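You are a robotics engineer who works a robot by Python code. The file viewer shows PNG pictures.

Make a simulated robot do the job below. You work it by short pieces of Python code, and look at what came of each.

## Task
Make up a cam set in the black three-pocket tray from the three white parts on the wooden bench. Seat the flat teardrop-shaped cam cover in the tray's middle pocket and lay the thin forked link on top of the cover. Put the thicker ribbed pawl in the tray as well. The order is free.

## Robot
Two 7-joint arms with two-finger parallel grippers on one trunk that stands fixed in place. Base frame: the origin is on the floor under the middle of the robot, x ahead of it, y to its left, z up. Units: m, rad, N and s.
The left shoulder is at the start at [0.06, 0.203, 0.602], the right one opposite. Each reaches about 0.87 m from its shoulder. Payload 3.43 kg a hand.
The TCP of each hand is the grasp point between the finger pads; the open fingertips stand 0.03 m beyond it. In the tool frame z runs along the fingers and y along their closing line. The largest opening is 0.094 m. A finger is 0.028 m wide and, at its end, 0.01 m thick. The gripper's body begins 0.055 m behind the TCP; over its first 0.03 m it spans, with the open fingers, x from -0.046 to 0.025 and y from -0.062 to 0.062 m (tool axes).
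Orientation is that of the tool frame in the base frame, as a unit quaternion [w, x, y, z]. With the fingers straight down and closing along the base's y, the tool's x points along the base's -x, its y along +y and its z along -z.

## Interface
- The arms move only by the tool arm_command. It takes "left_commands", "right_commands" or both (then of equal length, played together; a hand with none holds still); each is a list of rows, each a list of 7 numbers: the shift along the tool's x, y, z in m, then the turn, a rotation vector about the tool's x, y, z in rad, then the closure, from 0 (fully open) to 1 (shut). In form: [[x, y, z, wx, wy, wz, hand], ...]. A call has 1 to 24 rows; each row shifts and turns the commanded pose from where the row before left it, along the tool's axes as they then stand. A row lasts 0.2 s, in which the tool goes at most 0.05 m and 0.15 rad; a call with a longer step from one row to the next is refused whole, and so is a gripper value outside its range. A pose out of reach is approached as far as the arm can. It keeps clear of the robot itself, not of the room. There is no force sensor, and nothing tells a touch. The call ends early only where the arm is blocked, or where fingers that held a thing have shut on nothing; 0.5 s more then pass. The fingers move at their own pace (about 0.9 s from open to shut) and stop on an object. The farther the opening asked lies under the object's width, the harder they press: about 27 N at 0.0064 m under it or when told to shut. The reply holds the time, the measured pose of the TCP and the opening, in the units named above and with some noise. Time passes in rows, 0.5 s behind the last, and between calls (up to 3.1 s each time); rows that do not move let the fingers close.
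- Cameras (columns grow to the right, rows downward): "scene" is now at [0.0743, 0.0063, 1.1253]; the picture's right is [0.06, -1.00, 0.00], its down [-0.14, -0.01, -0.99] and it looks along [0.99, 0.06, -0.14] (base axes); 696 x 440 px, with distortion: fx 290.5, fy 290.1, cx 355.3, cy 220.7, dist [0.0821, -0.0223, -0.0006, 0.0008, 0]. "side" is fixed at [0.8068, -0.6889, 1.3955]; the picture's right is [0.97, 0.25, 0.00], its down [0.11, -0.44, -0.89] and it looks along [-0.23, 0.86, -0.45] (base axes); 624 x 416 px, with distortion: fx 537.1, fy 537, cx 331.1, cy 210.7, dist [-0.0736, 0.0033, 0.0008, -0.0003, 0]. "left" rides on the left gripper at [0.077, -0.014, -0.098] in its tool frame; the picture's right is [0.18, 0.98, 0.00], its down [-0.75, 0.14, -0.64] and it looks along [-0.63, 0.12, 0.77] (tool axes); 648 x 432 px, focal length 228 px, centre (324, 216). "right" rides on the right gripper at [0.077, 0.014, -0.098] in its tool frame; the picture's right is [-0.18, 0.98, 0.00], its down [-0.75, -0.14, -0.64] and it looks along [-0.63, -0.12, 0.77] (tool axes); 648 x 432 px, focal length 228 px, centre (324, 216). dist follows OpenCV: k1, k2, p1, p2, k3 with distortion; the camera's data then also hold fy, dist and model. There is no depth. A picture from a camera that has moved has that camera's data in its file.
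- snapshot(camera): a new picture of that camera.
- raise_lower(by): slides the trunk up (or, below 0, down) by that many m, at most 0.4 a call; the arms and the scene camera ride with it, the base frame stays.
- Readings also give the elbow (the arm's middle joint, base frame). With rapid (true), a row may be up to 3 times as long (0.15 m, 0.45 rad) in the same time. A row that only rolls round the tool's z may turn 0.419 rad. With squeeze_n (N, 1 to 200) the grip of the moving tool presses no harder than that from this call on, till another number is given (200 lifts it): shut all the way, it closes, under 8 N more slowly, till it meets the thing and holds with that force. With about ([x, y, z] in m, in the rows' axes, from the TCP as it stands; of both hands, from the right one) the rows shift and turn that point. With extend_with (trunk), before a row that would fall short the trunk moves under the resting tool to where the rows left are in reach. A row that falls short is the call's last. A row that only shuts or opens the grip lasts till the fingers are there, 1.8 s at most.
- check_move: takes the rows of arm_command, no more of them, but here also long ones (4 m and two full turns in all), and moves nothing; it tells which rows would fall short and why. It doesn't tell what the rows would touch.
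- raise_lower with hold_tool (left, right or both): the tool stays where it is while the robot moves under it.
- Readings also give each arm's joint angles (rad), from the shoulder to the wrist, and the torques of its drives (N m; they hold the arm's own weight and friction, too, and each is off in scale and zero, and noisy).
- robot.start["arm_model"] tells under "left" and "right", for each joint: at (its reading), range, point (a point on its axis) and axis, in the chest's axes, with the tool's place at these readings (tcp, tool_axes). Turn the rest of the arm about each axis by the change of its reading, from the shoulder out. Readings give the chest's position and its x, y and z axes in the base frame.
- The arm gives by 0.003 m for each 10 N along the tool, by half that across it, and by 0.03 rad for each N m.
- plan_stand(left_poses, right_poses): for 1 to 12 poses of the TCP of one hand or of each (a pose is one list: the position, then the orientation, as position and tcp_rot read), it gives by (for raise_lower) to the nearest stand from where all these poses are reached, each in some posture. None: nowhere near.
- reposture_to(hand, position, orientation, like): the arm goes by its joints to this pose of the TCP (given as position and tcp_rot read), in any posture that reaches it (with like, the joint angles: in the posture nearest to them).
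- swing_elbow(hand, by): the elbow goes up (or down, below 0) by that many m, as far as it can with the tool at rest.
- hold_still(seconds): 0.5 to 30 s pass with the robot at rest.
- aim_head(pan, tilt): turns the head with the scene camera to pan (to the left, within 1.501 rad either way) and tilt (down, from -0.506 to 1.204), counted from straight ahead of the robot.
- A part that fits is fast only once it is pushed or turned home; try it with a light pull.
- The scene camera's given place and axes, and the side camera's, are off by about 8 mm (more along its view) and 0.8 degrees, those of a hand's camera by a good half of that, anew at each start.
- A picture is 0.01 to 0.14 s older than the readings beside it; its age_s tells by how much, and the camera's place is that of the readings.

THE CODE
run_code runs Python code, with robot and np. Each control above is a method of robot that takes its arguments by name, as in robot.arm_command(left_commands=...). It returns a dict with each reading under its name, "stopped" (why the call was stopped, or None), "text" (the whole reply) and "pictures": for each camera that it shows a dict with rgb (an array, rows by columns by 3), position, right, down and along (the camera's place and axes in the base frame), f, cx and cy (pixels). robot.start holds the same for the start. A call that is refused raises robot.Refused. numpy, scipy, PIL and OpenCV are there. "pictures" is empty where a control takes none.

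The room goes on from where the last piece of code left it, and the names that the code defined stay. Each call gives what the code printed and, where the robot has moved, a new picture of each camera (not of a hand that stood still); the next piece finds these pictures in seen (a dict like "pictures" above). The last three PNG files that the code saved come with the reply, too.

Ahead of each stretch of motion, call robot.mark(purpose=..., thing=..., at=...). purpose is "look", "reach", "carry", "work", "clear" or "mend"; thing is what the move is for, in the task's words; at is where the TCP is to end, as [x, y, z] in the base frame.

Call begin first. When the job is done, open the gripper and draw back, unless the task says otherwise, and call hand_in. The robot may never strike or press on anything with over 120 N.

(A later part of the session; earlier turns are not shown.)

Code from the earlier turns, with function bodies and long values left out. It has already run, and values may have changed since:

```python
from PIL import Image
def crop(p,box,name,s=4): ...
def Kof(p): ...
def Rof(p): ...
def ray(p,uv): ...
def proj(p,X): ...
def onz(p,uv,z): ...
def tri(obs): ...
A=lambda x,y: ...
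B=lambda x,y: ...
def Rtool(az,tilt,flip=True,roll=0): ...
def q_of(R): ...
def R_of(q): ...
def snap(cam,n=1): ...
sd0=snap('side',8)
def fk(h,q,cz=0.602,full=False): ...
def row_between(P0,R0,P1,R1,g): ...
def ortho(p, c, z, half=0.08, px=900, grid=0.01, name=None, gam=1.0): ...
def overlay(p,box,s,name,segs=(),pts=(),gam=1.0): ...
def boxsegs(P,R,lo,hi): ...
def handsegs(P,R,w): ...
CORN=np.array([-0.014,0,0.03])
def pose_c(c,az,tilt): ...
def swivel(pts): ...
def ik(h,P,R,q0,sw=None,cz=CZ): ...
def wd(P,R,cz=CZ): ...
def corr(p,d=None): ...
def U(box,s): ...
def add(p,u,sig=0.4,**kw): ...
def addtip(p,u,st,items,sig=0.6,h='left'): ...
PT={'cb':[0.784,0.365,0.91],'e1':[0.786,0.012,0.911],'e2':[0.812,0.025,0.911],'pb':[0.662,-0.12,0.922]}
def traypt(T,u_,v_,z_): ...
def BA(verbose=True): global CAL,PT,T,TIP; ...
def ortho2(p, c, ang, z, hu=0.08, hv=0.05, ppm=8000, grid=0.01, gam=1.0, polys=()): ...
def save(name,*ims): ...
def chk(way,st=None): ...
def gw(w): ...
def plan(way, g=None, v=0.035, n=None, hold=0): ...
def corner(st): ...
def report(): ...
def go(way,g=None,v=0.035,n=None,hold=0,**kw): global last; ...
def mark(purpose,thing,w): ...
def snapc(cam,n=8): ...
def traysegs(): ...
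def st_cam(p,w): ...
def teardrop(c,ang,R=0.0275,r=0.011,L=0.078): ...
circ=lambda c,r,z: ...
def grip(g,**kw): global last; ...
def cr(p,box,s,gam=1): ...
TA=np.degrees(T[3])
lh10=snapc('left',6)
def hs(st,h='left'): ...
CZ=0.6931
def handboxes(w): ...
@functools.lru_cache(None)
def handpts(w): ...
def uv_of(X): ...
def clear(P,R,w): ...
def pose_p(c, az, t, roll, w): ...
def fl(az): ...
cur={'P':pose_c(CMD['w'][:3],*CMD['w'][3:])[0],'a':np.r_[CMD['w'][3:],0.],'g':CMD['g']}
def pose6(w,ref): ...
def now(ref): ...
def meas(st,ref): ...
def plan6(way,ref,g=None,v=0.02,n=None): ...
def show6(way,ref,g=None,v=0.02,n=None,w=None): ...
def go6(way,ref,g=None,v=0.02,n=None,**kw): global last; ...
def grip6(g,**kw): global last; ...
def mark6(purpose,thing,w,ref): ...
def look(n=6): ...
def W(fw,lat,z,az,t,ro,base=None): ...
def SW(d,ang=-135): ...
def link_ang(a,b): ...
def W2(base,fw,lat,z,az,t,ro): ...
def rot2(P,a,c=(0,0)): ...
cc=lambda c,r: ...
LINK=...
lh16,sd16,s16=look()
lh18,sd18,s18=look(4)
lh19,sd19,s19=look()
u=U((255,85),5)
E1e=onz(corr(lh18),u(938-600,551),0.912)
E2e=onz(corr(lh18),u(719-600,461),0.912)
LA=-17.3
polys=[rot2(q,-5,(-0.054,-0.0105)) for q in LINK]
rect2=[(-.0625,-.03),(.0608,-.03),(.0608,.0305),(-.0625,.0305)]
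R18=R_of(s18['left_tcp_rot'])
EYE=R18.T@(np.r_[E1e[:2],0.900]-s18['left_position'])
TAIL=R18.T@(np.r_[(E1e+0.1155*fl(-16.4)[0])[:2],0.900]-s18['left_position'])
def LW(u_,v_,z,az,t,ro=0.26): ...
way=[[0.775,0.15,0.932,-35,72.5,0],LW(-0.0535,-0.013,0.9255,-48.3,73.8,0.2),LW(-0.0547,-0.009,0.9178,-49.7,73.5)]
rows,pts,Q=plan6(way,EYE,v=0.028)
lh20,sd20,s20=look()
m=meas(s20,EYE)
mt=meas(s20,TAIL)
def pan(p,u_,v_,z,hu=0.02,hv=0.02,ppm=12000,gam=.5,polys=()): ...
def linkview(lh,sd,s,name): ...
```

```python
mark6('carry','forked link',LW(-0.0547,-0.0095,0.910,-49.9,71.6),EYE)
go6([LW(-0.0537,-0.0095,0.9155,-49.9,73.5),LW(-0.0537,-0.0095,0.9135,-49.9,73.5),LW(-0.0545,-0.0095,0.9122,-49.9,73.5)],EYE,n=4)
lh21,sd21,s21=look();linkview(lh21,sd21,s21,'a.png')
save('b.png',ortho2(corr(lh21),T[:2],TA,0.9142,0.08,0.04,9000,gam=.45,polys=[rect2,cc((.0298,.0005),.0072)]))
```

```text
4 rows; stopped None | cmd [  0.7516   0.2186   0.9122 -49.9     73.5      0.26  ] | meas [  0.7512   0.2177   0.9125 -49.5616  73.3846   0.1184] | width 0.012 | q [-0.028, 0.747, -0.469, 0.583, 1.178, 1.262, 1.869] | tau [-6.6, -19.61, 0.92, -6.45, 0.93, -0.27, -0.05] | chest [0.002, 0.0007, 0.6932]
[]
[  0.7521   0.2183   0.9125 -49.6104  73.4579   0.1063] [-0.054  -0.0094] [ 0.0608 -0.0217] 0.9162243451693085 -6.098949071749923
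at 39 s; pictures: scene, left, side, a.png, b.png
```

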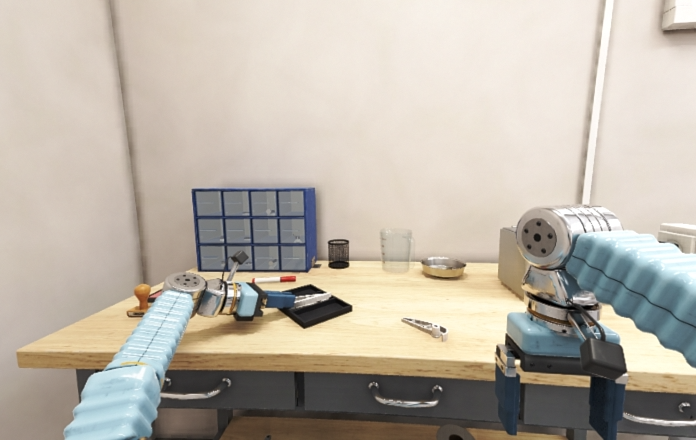

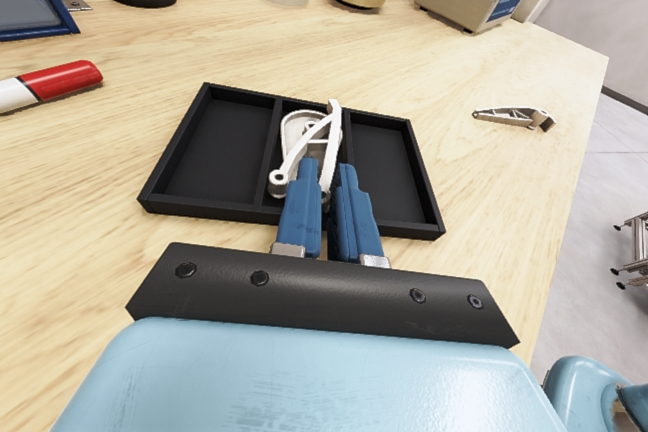

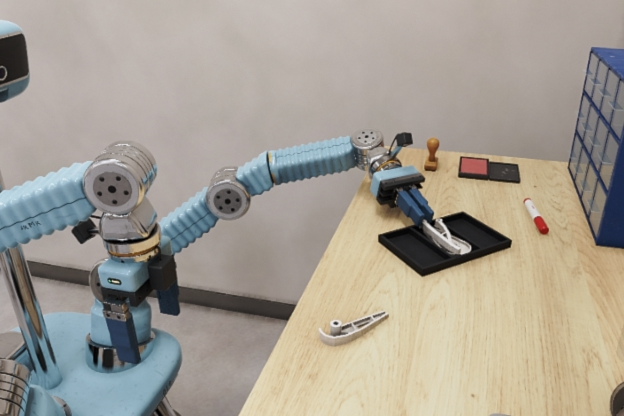

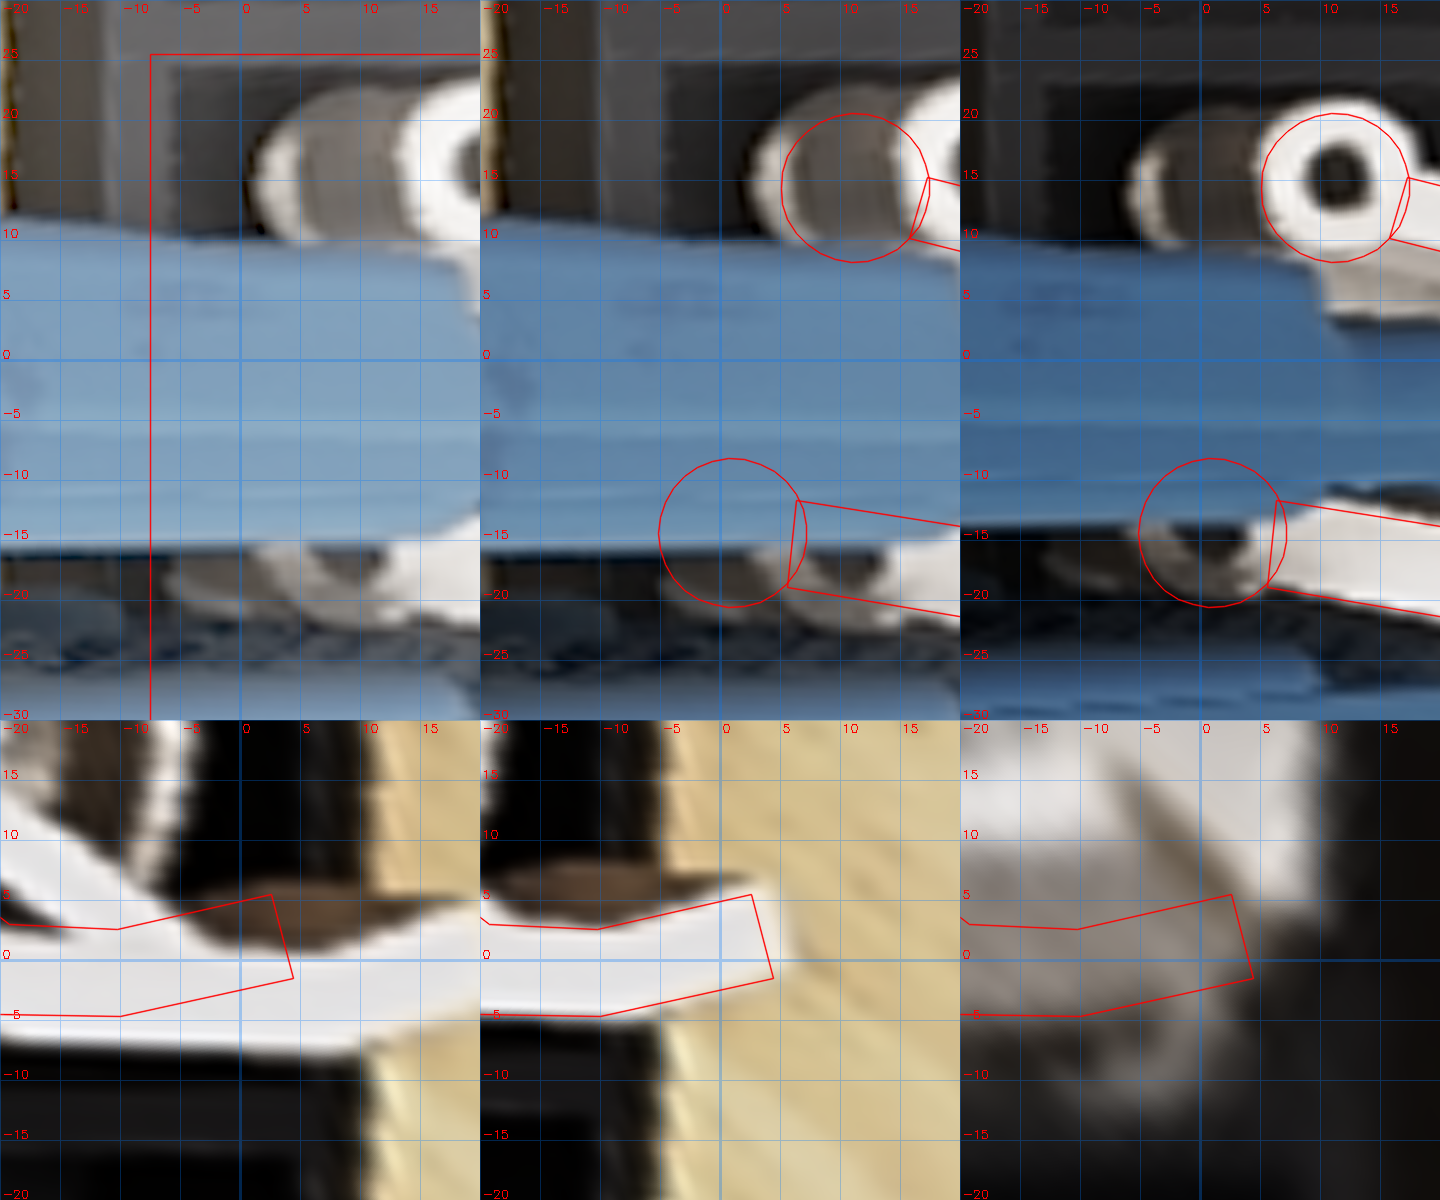

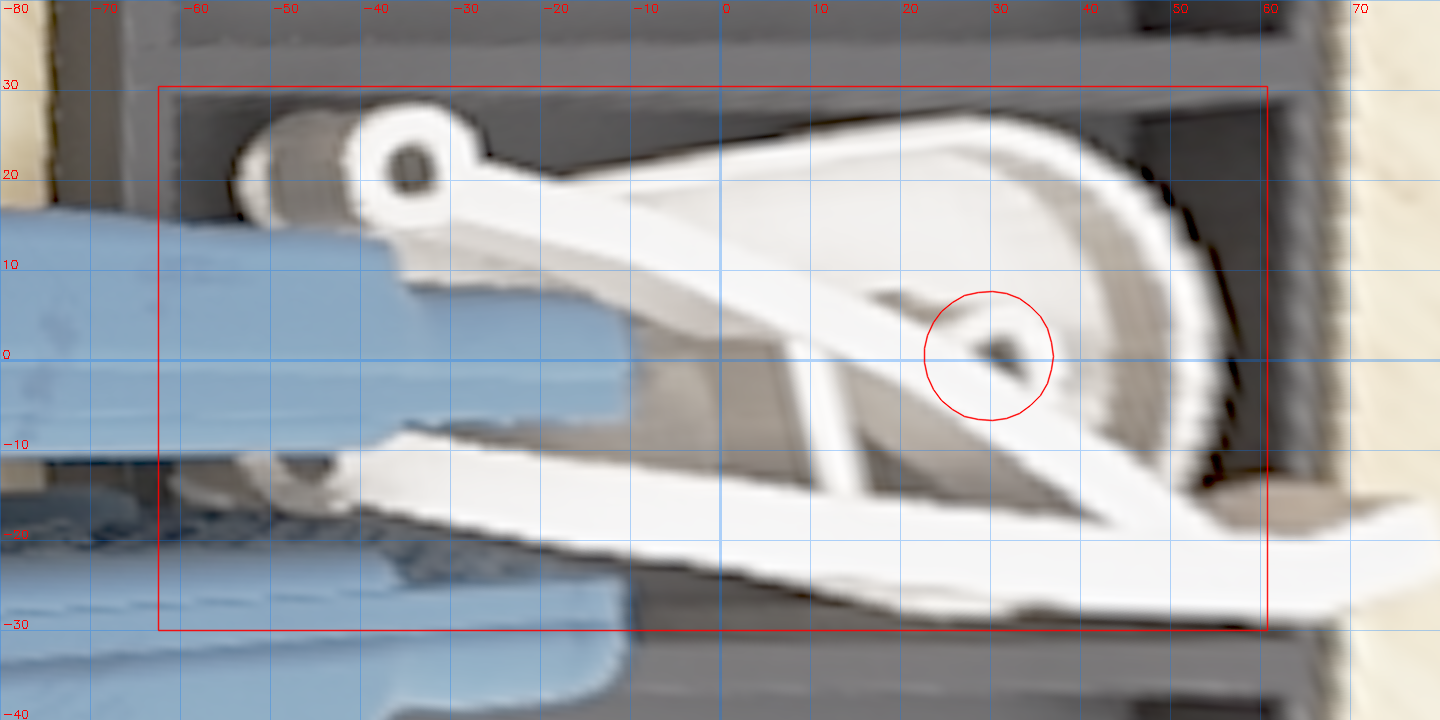

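```python
go6([LW(-0.0545,-0.0095,0.9098,-49.9,71.6)],EYE,n=4)
lh22,sd22,s22=look();m=meas(s22,EYE);mt=meas(s22,TAIL);print(m,uv_of(m[:3]),uv_of(mt[:3]),mt[2])
sc22=snapc('scene',6)
Image.fromarray(np.hstack([cr(p,(255,85,375,235),7,.7) for p in (lh21,lh22)])).save('a.png')
save('b.png',cr(sd22,(400,200,500,270),12,.7),cr(sc22,(260,275,360,335),12,.7))
```

```text
4 rows; stopped None | cmd [  0.7516   0.2186   0.9098 -49.9     71.6      0.26  ] | meas [  0.7505   0.2171   0.91   -49.8629  71.767    0.2307] | width 0.012 | q [-0.019, 0.773, -0.48, 0.518, 1.159, 1.293, 1.909] | tau [-6.14, -19.31, 1.05, -6.46, 0.9, -0.22, 0.01] | chest [0.002, 0.0007, 0.6932]
[]
[  0.7516   0.2191   0.91   -49.8132  71.7787   0.2647] [-0.0548 -0.0092] [ 0.06  -0.022] 0.9103474872167229
at 40 s; pictures: scene, side, a.png, b.png
```

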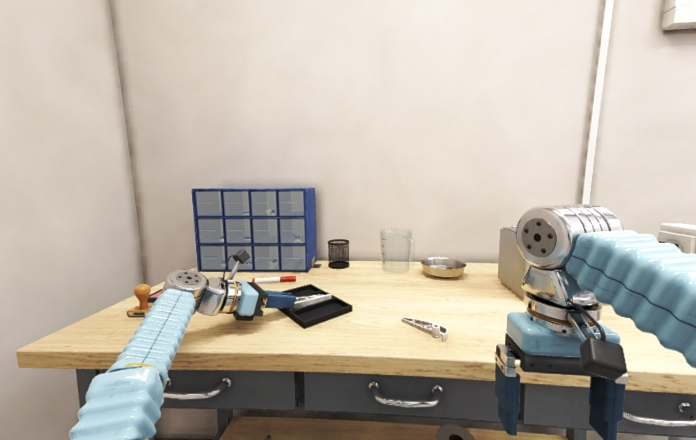

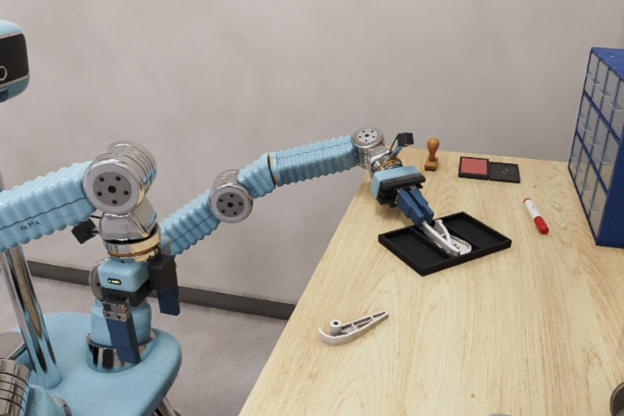

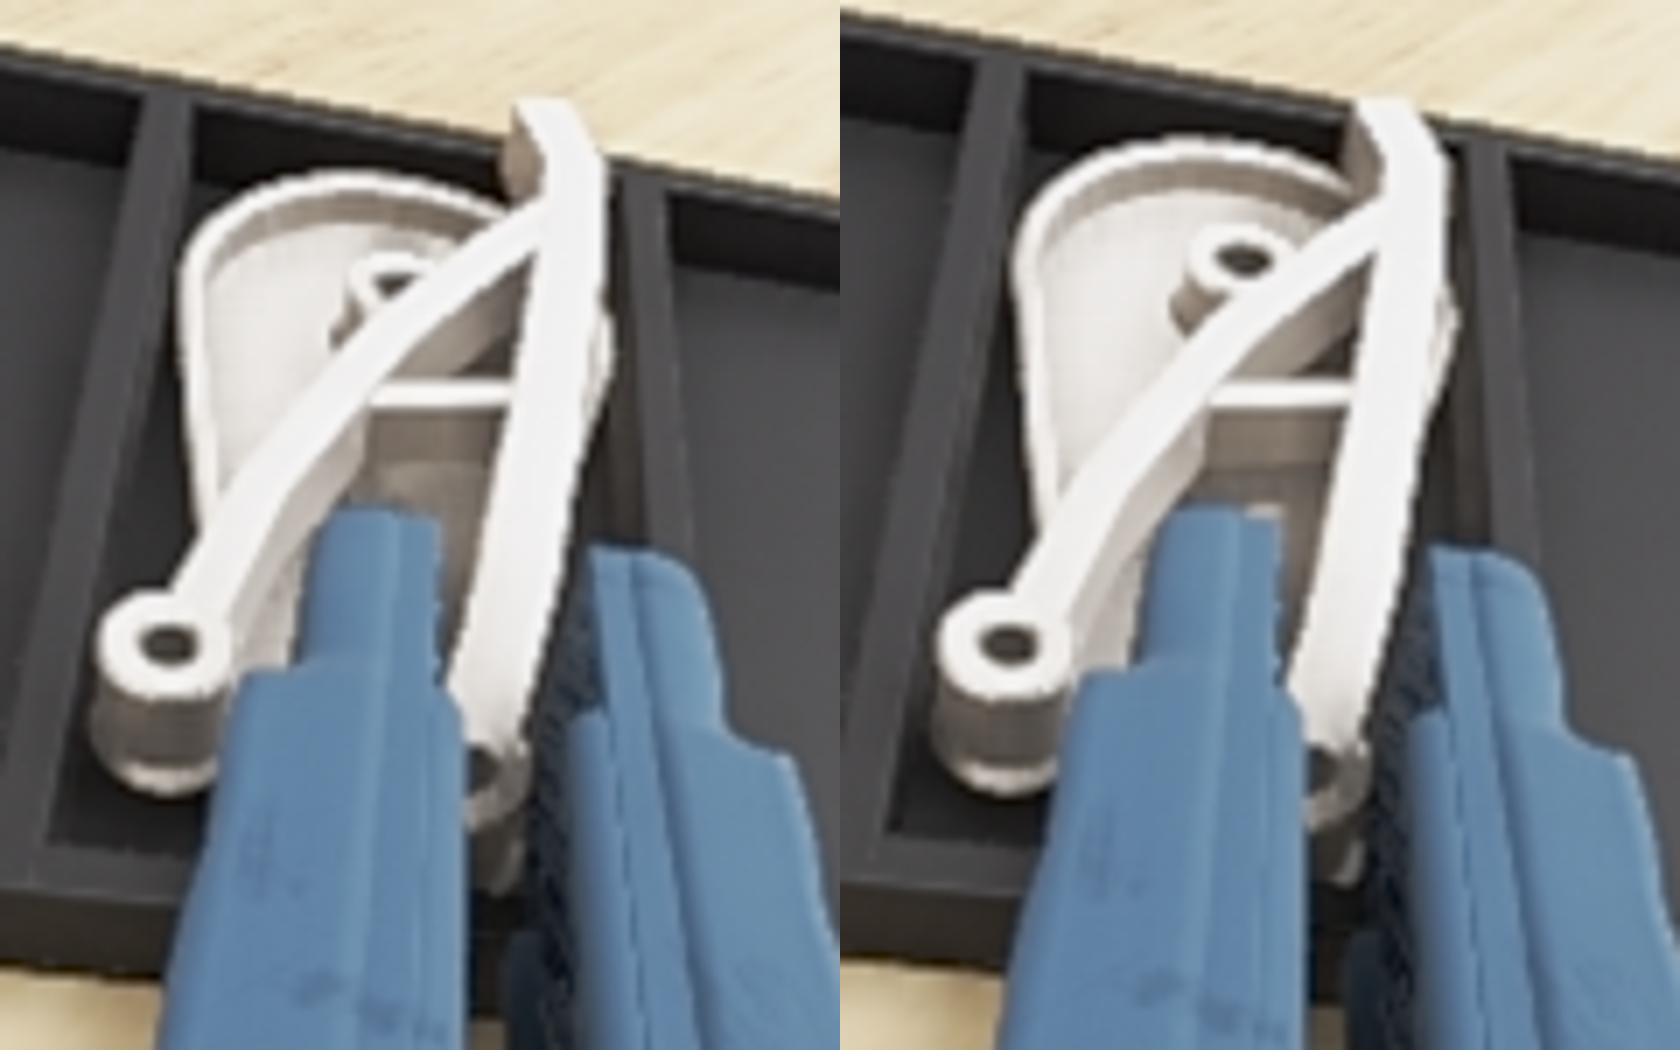

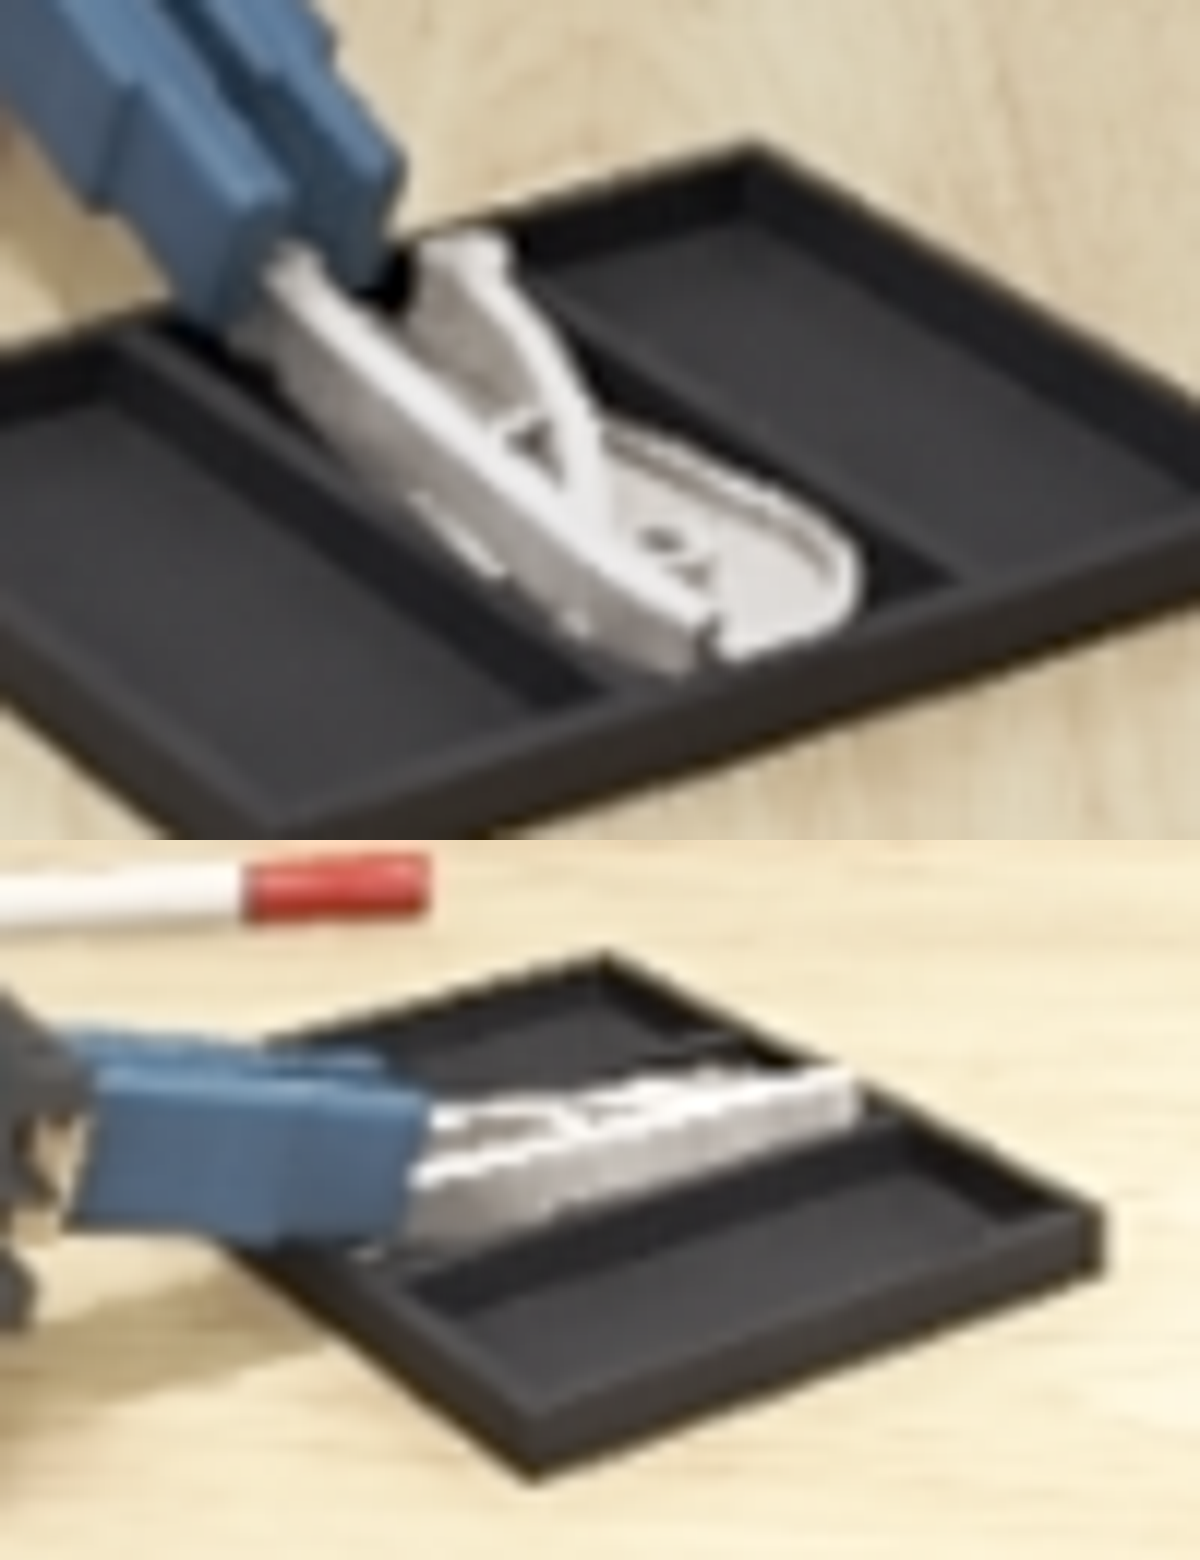

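```python
n0=now(CORN)
mark6('clear','forked link',[n0[0]-0.03,n0[1]+0.005,0.945,-49,74,0],CORN)
grip6(gw(0.018))
lh23,sd23,s23=look()
Image.fromarray(np.hstack([cr(p,(255,85,375,235),6,.7) for p in (lh22,lh23)])).save('a.png')
print(tri([(corr(lh10),(563,283.5)),(corr(sd0),U((310,275),8)(206,386))]),tri([(corr(lh19),(599,407)),(corr(sd0),U((310,275),8)(206,386))]),PT['pb'])
PB=np.array([0.6652,-0.1145,0.9225]);PA=44
save('b.png',*[ortho2(corr(p),PB+0.03*fl(PA)[0],PA,z,0.07,0.03,8000,gam=1.5,polys=[cc((-.03,0),.007)]) for p,z in ((lh10,0.9225),(lh10,0.910),(sd23,0.910))])
save('c.png',cr(lh10,(425,225,595,315),8),cr(sd23,(310,300,395,352),16))
```

```text
width 0.0179 None
(array([ 0.6641, -0.1124,  0.9207]), [array([-0.7, -0.6]), array([-0.3, -0.2])]) (array([ 0.6649, -0.1135,  0.9214]), [array([0.2, 0.2]), array([0.1, 0. ])]) [ 0.6651 -0.1145  0.9223]
at 41 s; pictures: scene, left, side, a.png, b.png, c.png
```

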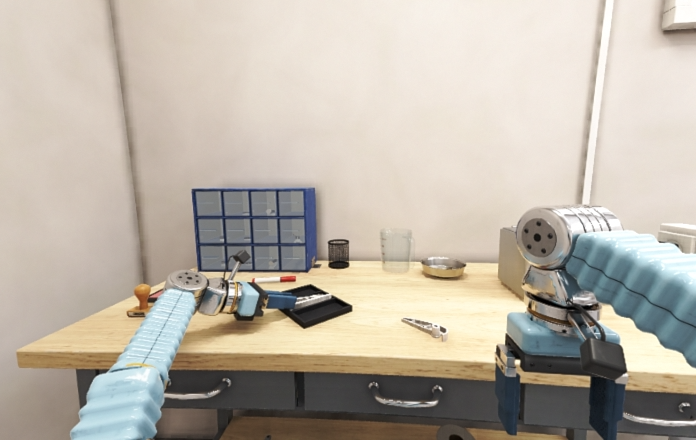

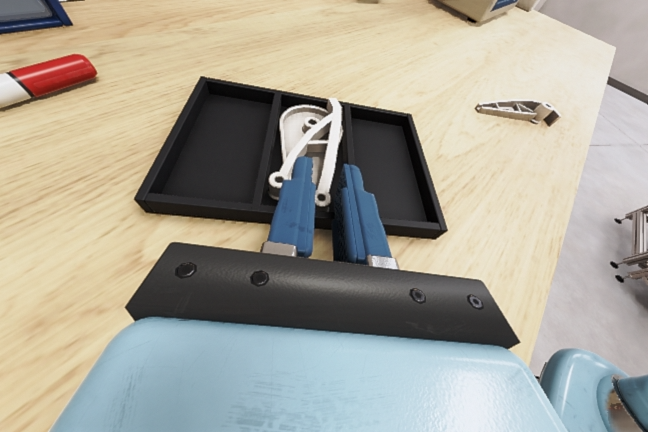

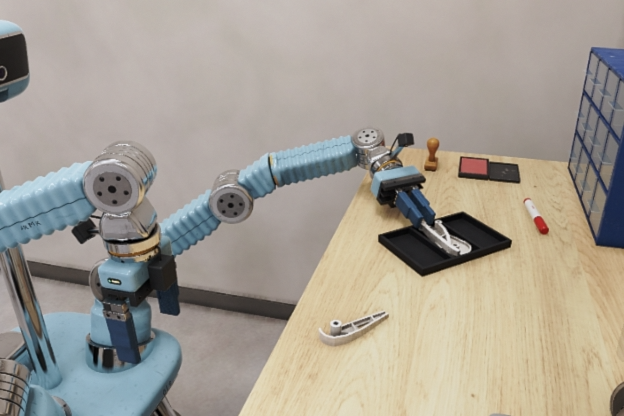

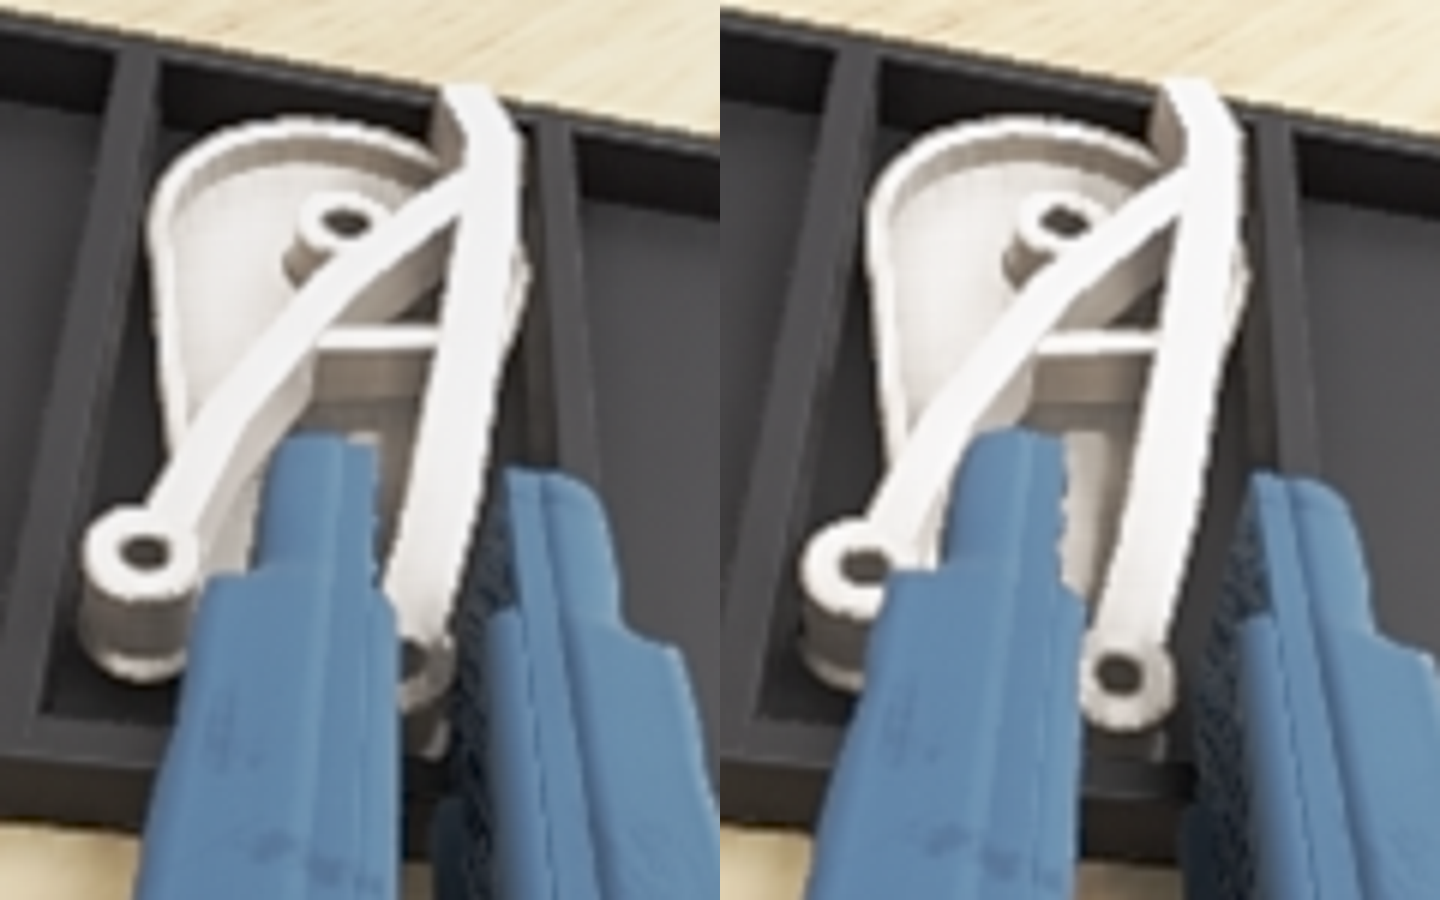

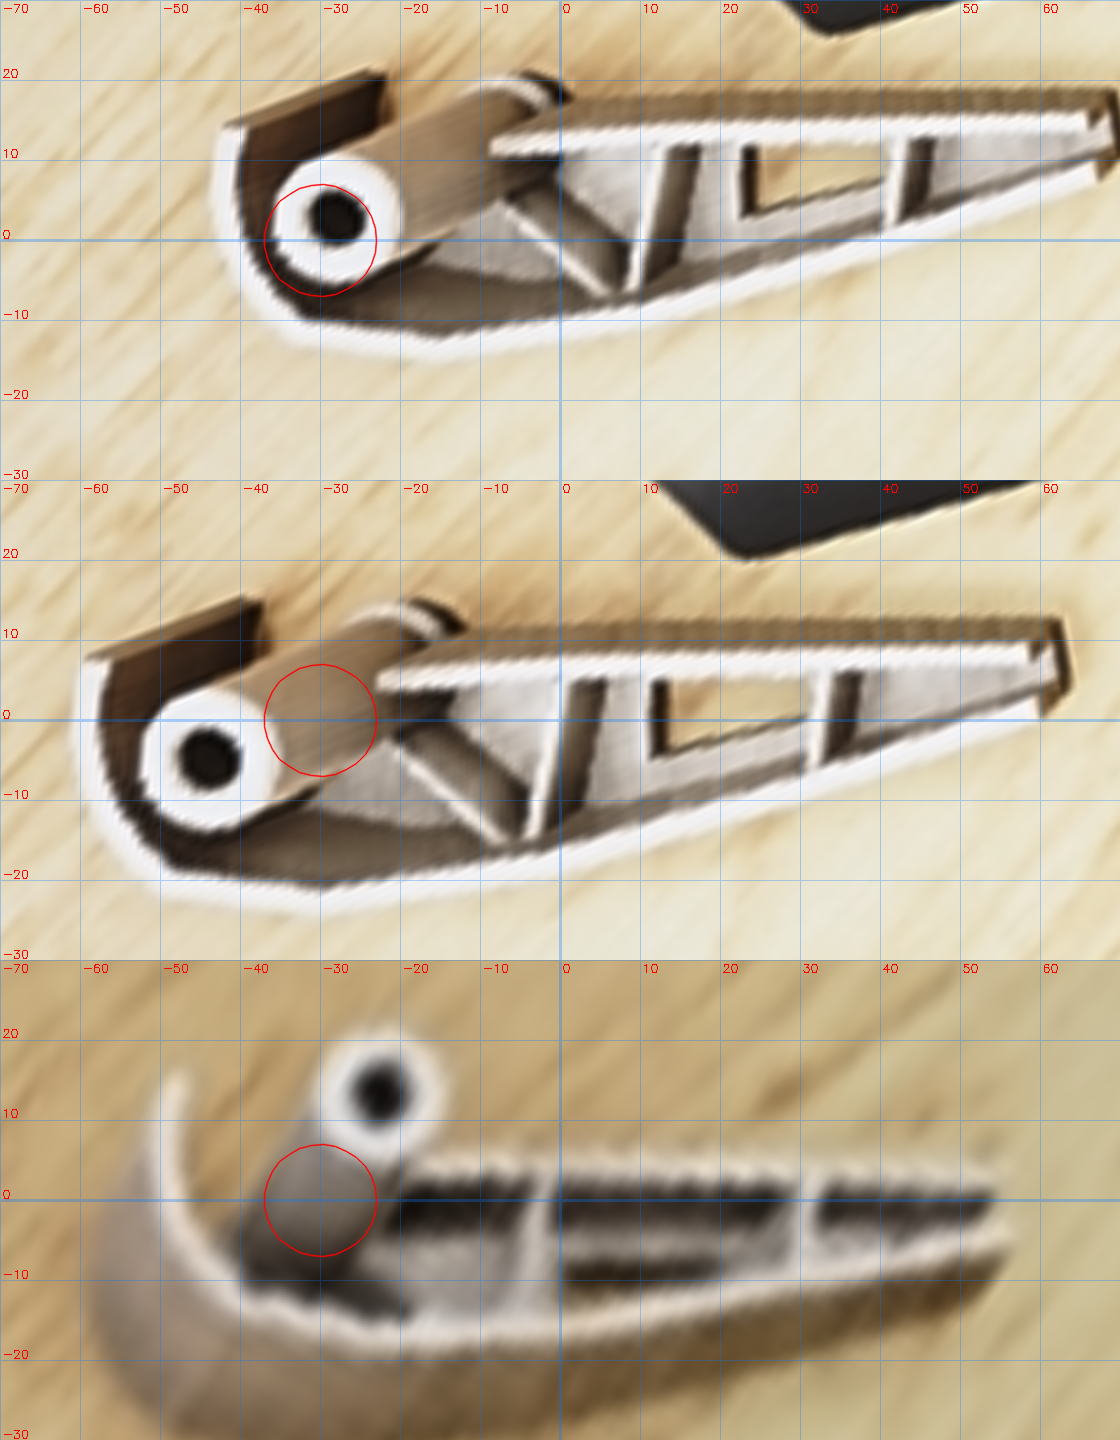

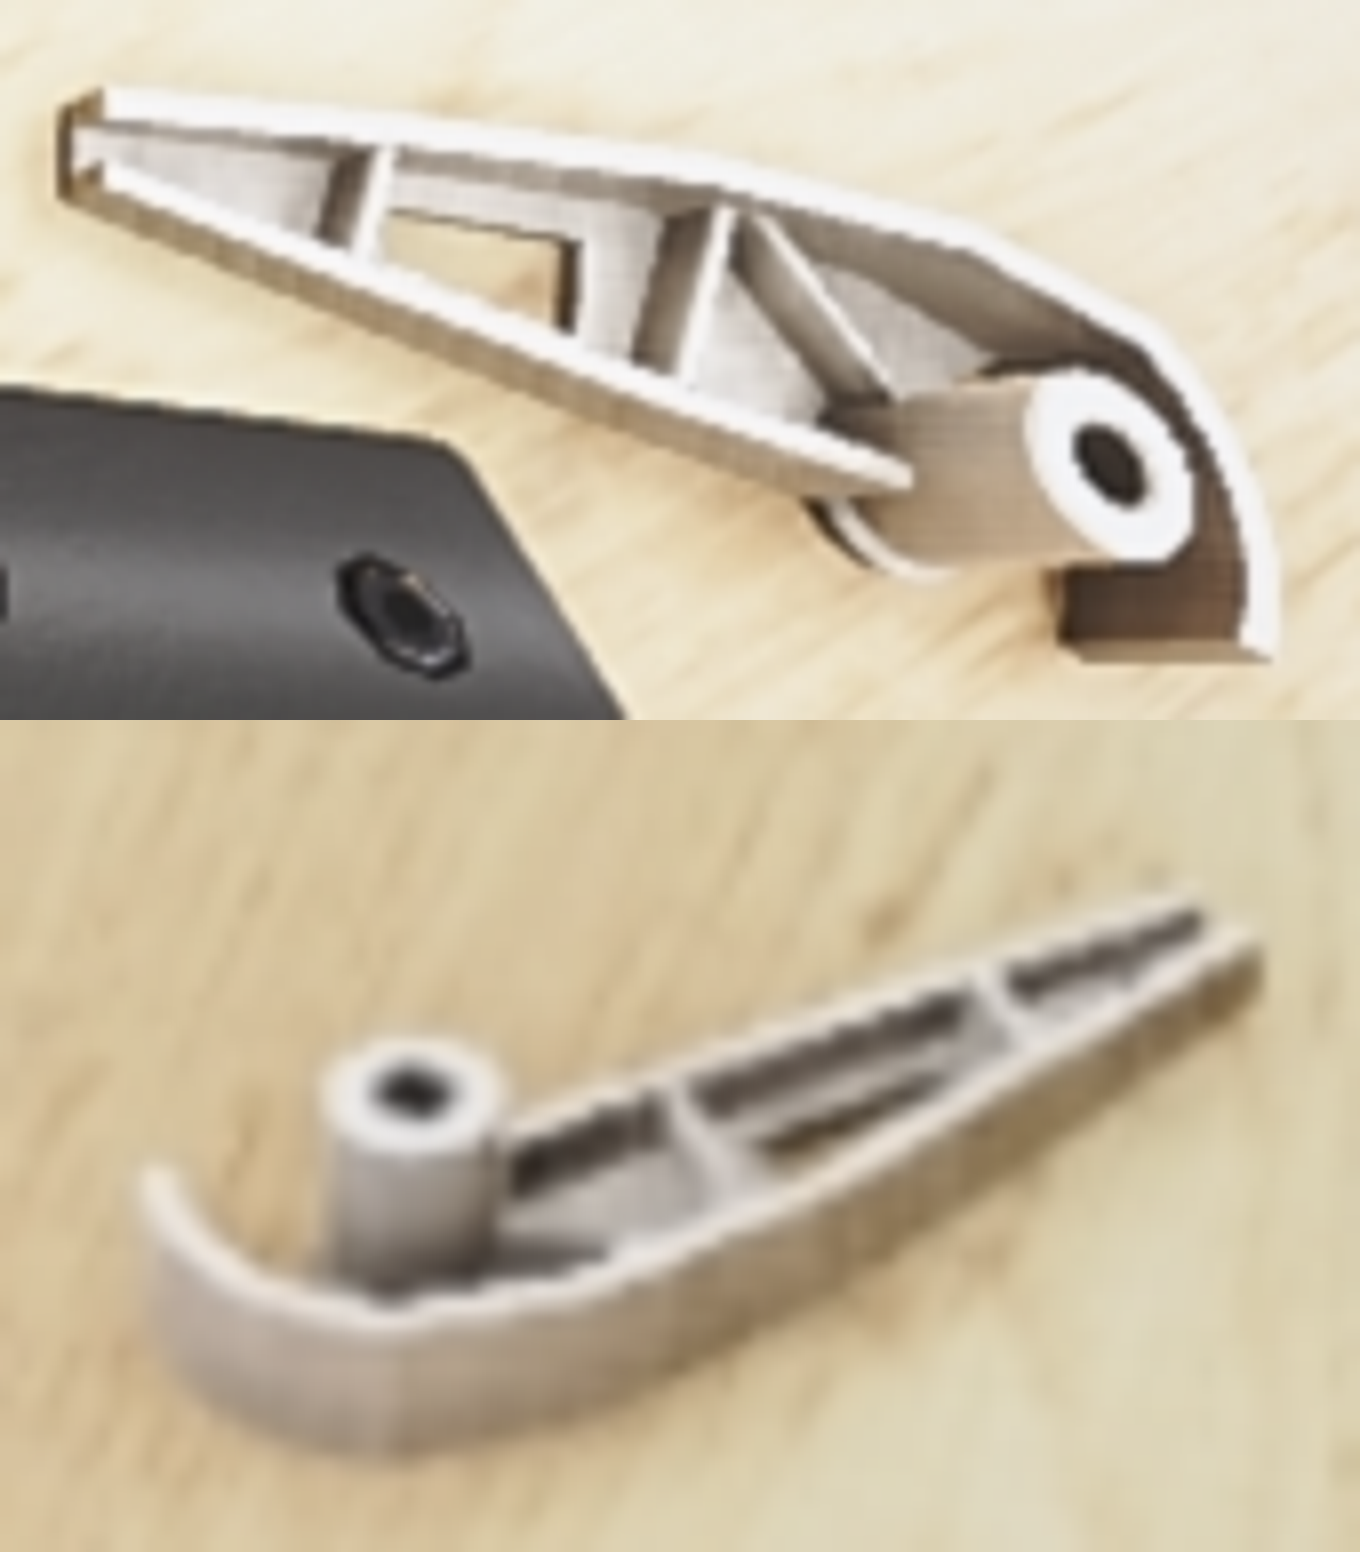

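```python
PB=np.array([0.6647,-0.1132,0.9213])
pick=W2(PB,0.002,-0.0005,0.9143,-76,68,0);pre=W2(PB,-0.010,-0.0005,0.932,-76,68.5,0)
place=W2(traypt(T,0.031,-0.072,0),0.002,0,0.9175,4,68,0)
for w in (pre,pick,place):print(w,wd(*pose6(w,CORN),CZ),clear(*pose6(w,CORN),.025))
print(chk([pose6(w,CORN) for w in ([0.69,0.15,0.955,-54,72,0],pre,pick,[0.67,-0.08,0.945,-62,68,0],[0.72,0.05,0.945,-20,68,0],place[:2]+[0.937,4,68,0],place)]))
n0=now(CORN);f3,l3=fl(-49.9)
up=np.r_[n0[:3]-0.010*f3+[0,0,0.012],-49,74,0.2]
way=[up,[0.725,0.215,0.948,-48.5,74,0],[0.68,0.11,0.957,-57,71.5,0],[0.658,-0.05,0.948,-73,69,0],pre]
n=18;gs=[cur['g']]*5+[gw(0.025)]*(n-5)
show6(way,CORN,gs,n=n)
rows,pts,Q=plan6(way,CORN,gs,n=n);assert max(wd(*q,CZ) for q in Q)<0.6595
mark6('reach','pawl',pick,CORN)
go6(way,CORN,gs,n=n)
lh24,sd24,s24=look();sc24=snapc('scene',6);m=meas(s24,CORN);print(m)
overlay(corr(lh24),(200,120,420,270),6,'a.png',pts=[PB,m[:3]],gam=1)
overlay(corr(sd24),(370,200,520,285),10,'b.png',gam=.7)
```

```text
[np.float64(0.6617956331808652), np.float64(-0.10361800368503986), 0.932, -76, 68.5, 0] 0.6517054386211467 (108.1, 1, 32.0, 2)
[np.float64(0.6646986959280613), np.float64(-0.11526155240035181), 0.9143, -76, 68, 0] 0.6482914644008919 (105.7, 1, 14.3, 2)
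[np.float64(0.7662996421639272), np.float64(0.1136391662461916), 0.9175, 4, 68, 0] 0.5983328439730587 (3.3, 2, 17.5, 2)
every row is in reach
[  0.7522   0.2202   0.9183 -49.6951  72.2031   0.2509] 0.6569 (4.0, 2, 15.0, 0)
[  0.7488   0.2249   0.9249 -49.1626  73.7365   0.2188] 0.6533 (10.6, 2, 19.1, 0)
[  0.7407   0.2242   0.9353 -48.766   74.       0.1342] 0.6496 (21.1, 2, 29.1, 0)
[  0.7269   0.2165   0.9472 -48.5069  74.       0.0046] 0.6414 (33.0, 4, 40.9, 0)
[  0.7147   0.203    0.951  -48.9552  73.8471   0.    ] 0.6316 (36.8, 4, 45.0, 0)
[  0.7021   0.1794   0.954  -50.7095  73.2756   0.    ] 0.6239 (39.8, 2, 49.0, 0)
[  0.6903   0.148    0.9561 -53.5117  72.4165   0.    ] 0.6192 (41.9, 4, 52.5, 0)
[  0.681    0.1144   0.957  -56.6072  71.5883   0.    ] 0.6176 (43.7, 4, 54.7, 0)
[  0.6742   0.0824   0.9567 -59.6747  70.9847   0.    ] 0.6181 (55.5, 4, 55.4, 0)
[  0.668    0.0496   0.9556 -63.2251  70.413    0.    ] 0.6213 (61.5, 0, 55.3, 0)
[  0.663    0.0174   0.9538 -66.7717  69.8988   0.    ] 0.6264 (71.3, 1, 53.8, 2)
[  0.6597  -0.0126   0.9516 -69.8679  69.4648   0.    ] 0.6324 (82.3, 1, 51.6, 2)
[  0.6581  -0.0394   0.9491 -72.2199  69.1229   0.    ] 0.6386 (92.1, 1, 49.1, 2)
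[  0.6582  -0.0619   0.946  -73.7786  68.8723   0.    ] 0.6437 (98.9, 1, 46.0, 2)
[  0.6593  -0.0798   0.9407 -74.832   68.698    0.    ] 0.6471 (102.8, 1, 40.7, 2)
[  0.6605  -0.0929   0.936  -75.5074  68.5844   0.    ] 0.6495 (105.6, 1, 36.0, 2)
[  0.6615  -0.1009   0.933  -75.8809  68.5206   0.    ] 0.6511 (107.4, 1, 33.0, 2)
[  0.6618  -0.1036   0.932  -76.      68.5      0.    ] 0.6517 (108.1, 1, 32.0, 2)
every row is in reach
18 rows; stopped None | cmd [  0.6618  -0.1036   0.932  -76.      68.5      0.    ] | meas [  0.6598  -0.1051   0.932  -75.6745  68.4424  -0.0218] | width 0.0249 | q [-0.485, 0.831, -0.361, 0.63, 1.0, 1.243, 1.963] | tau [-5.7, -18.24, 0.98, -6.47, 0.75, -0.26, 0.01] | chest [0.0014, 0.0001, 0.693]
[]
[  0.6626  -0.1036   0.9314 -75.7366  68.4834  -0.1208]
at 46 s; pictures: scene, left, side, a.png, b.png
```

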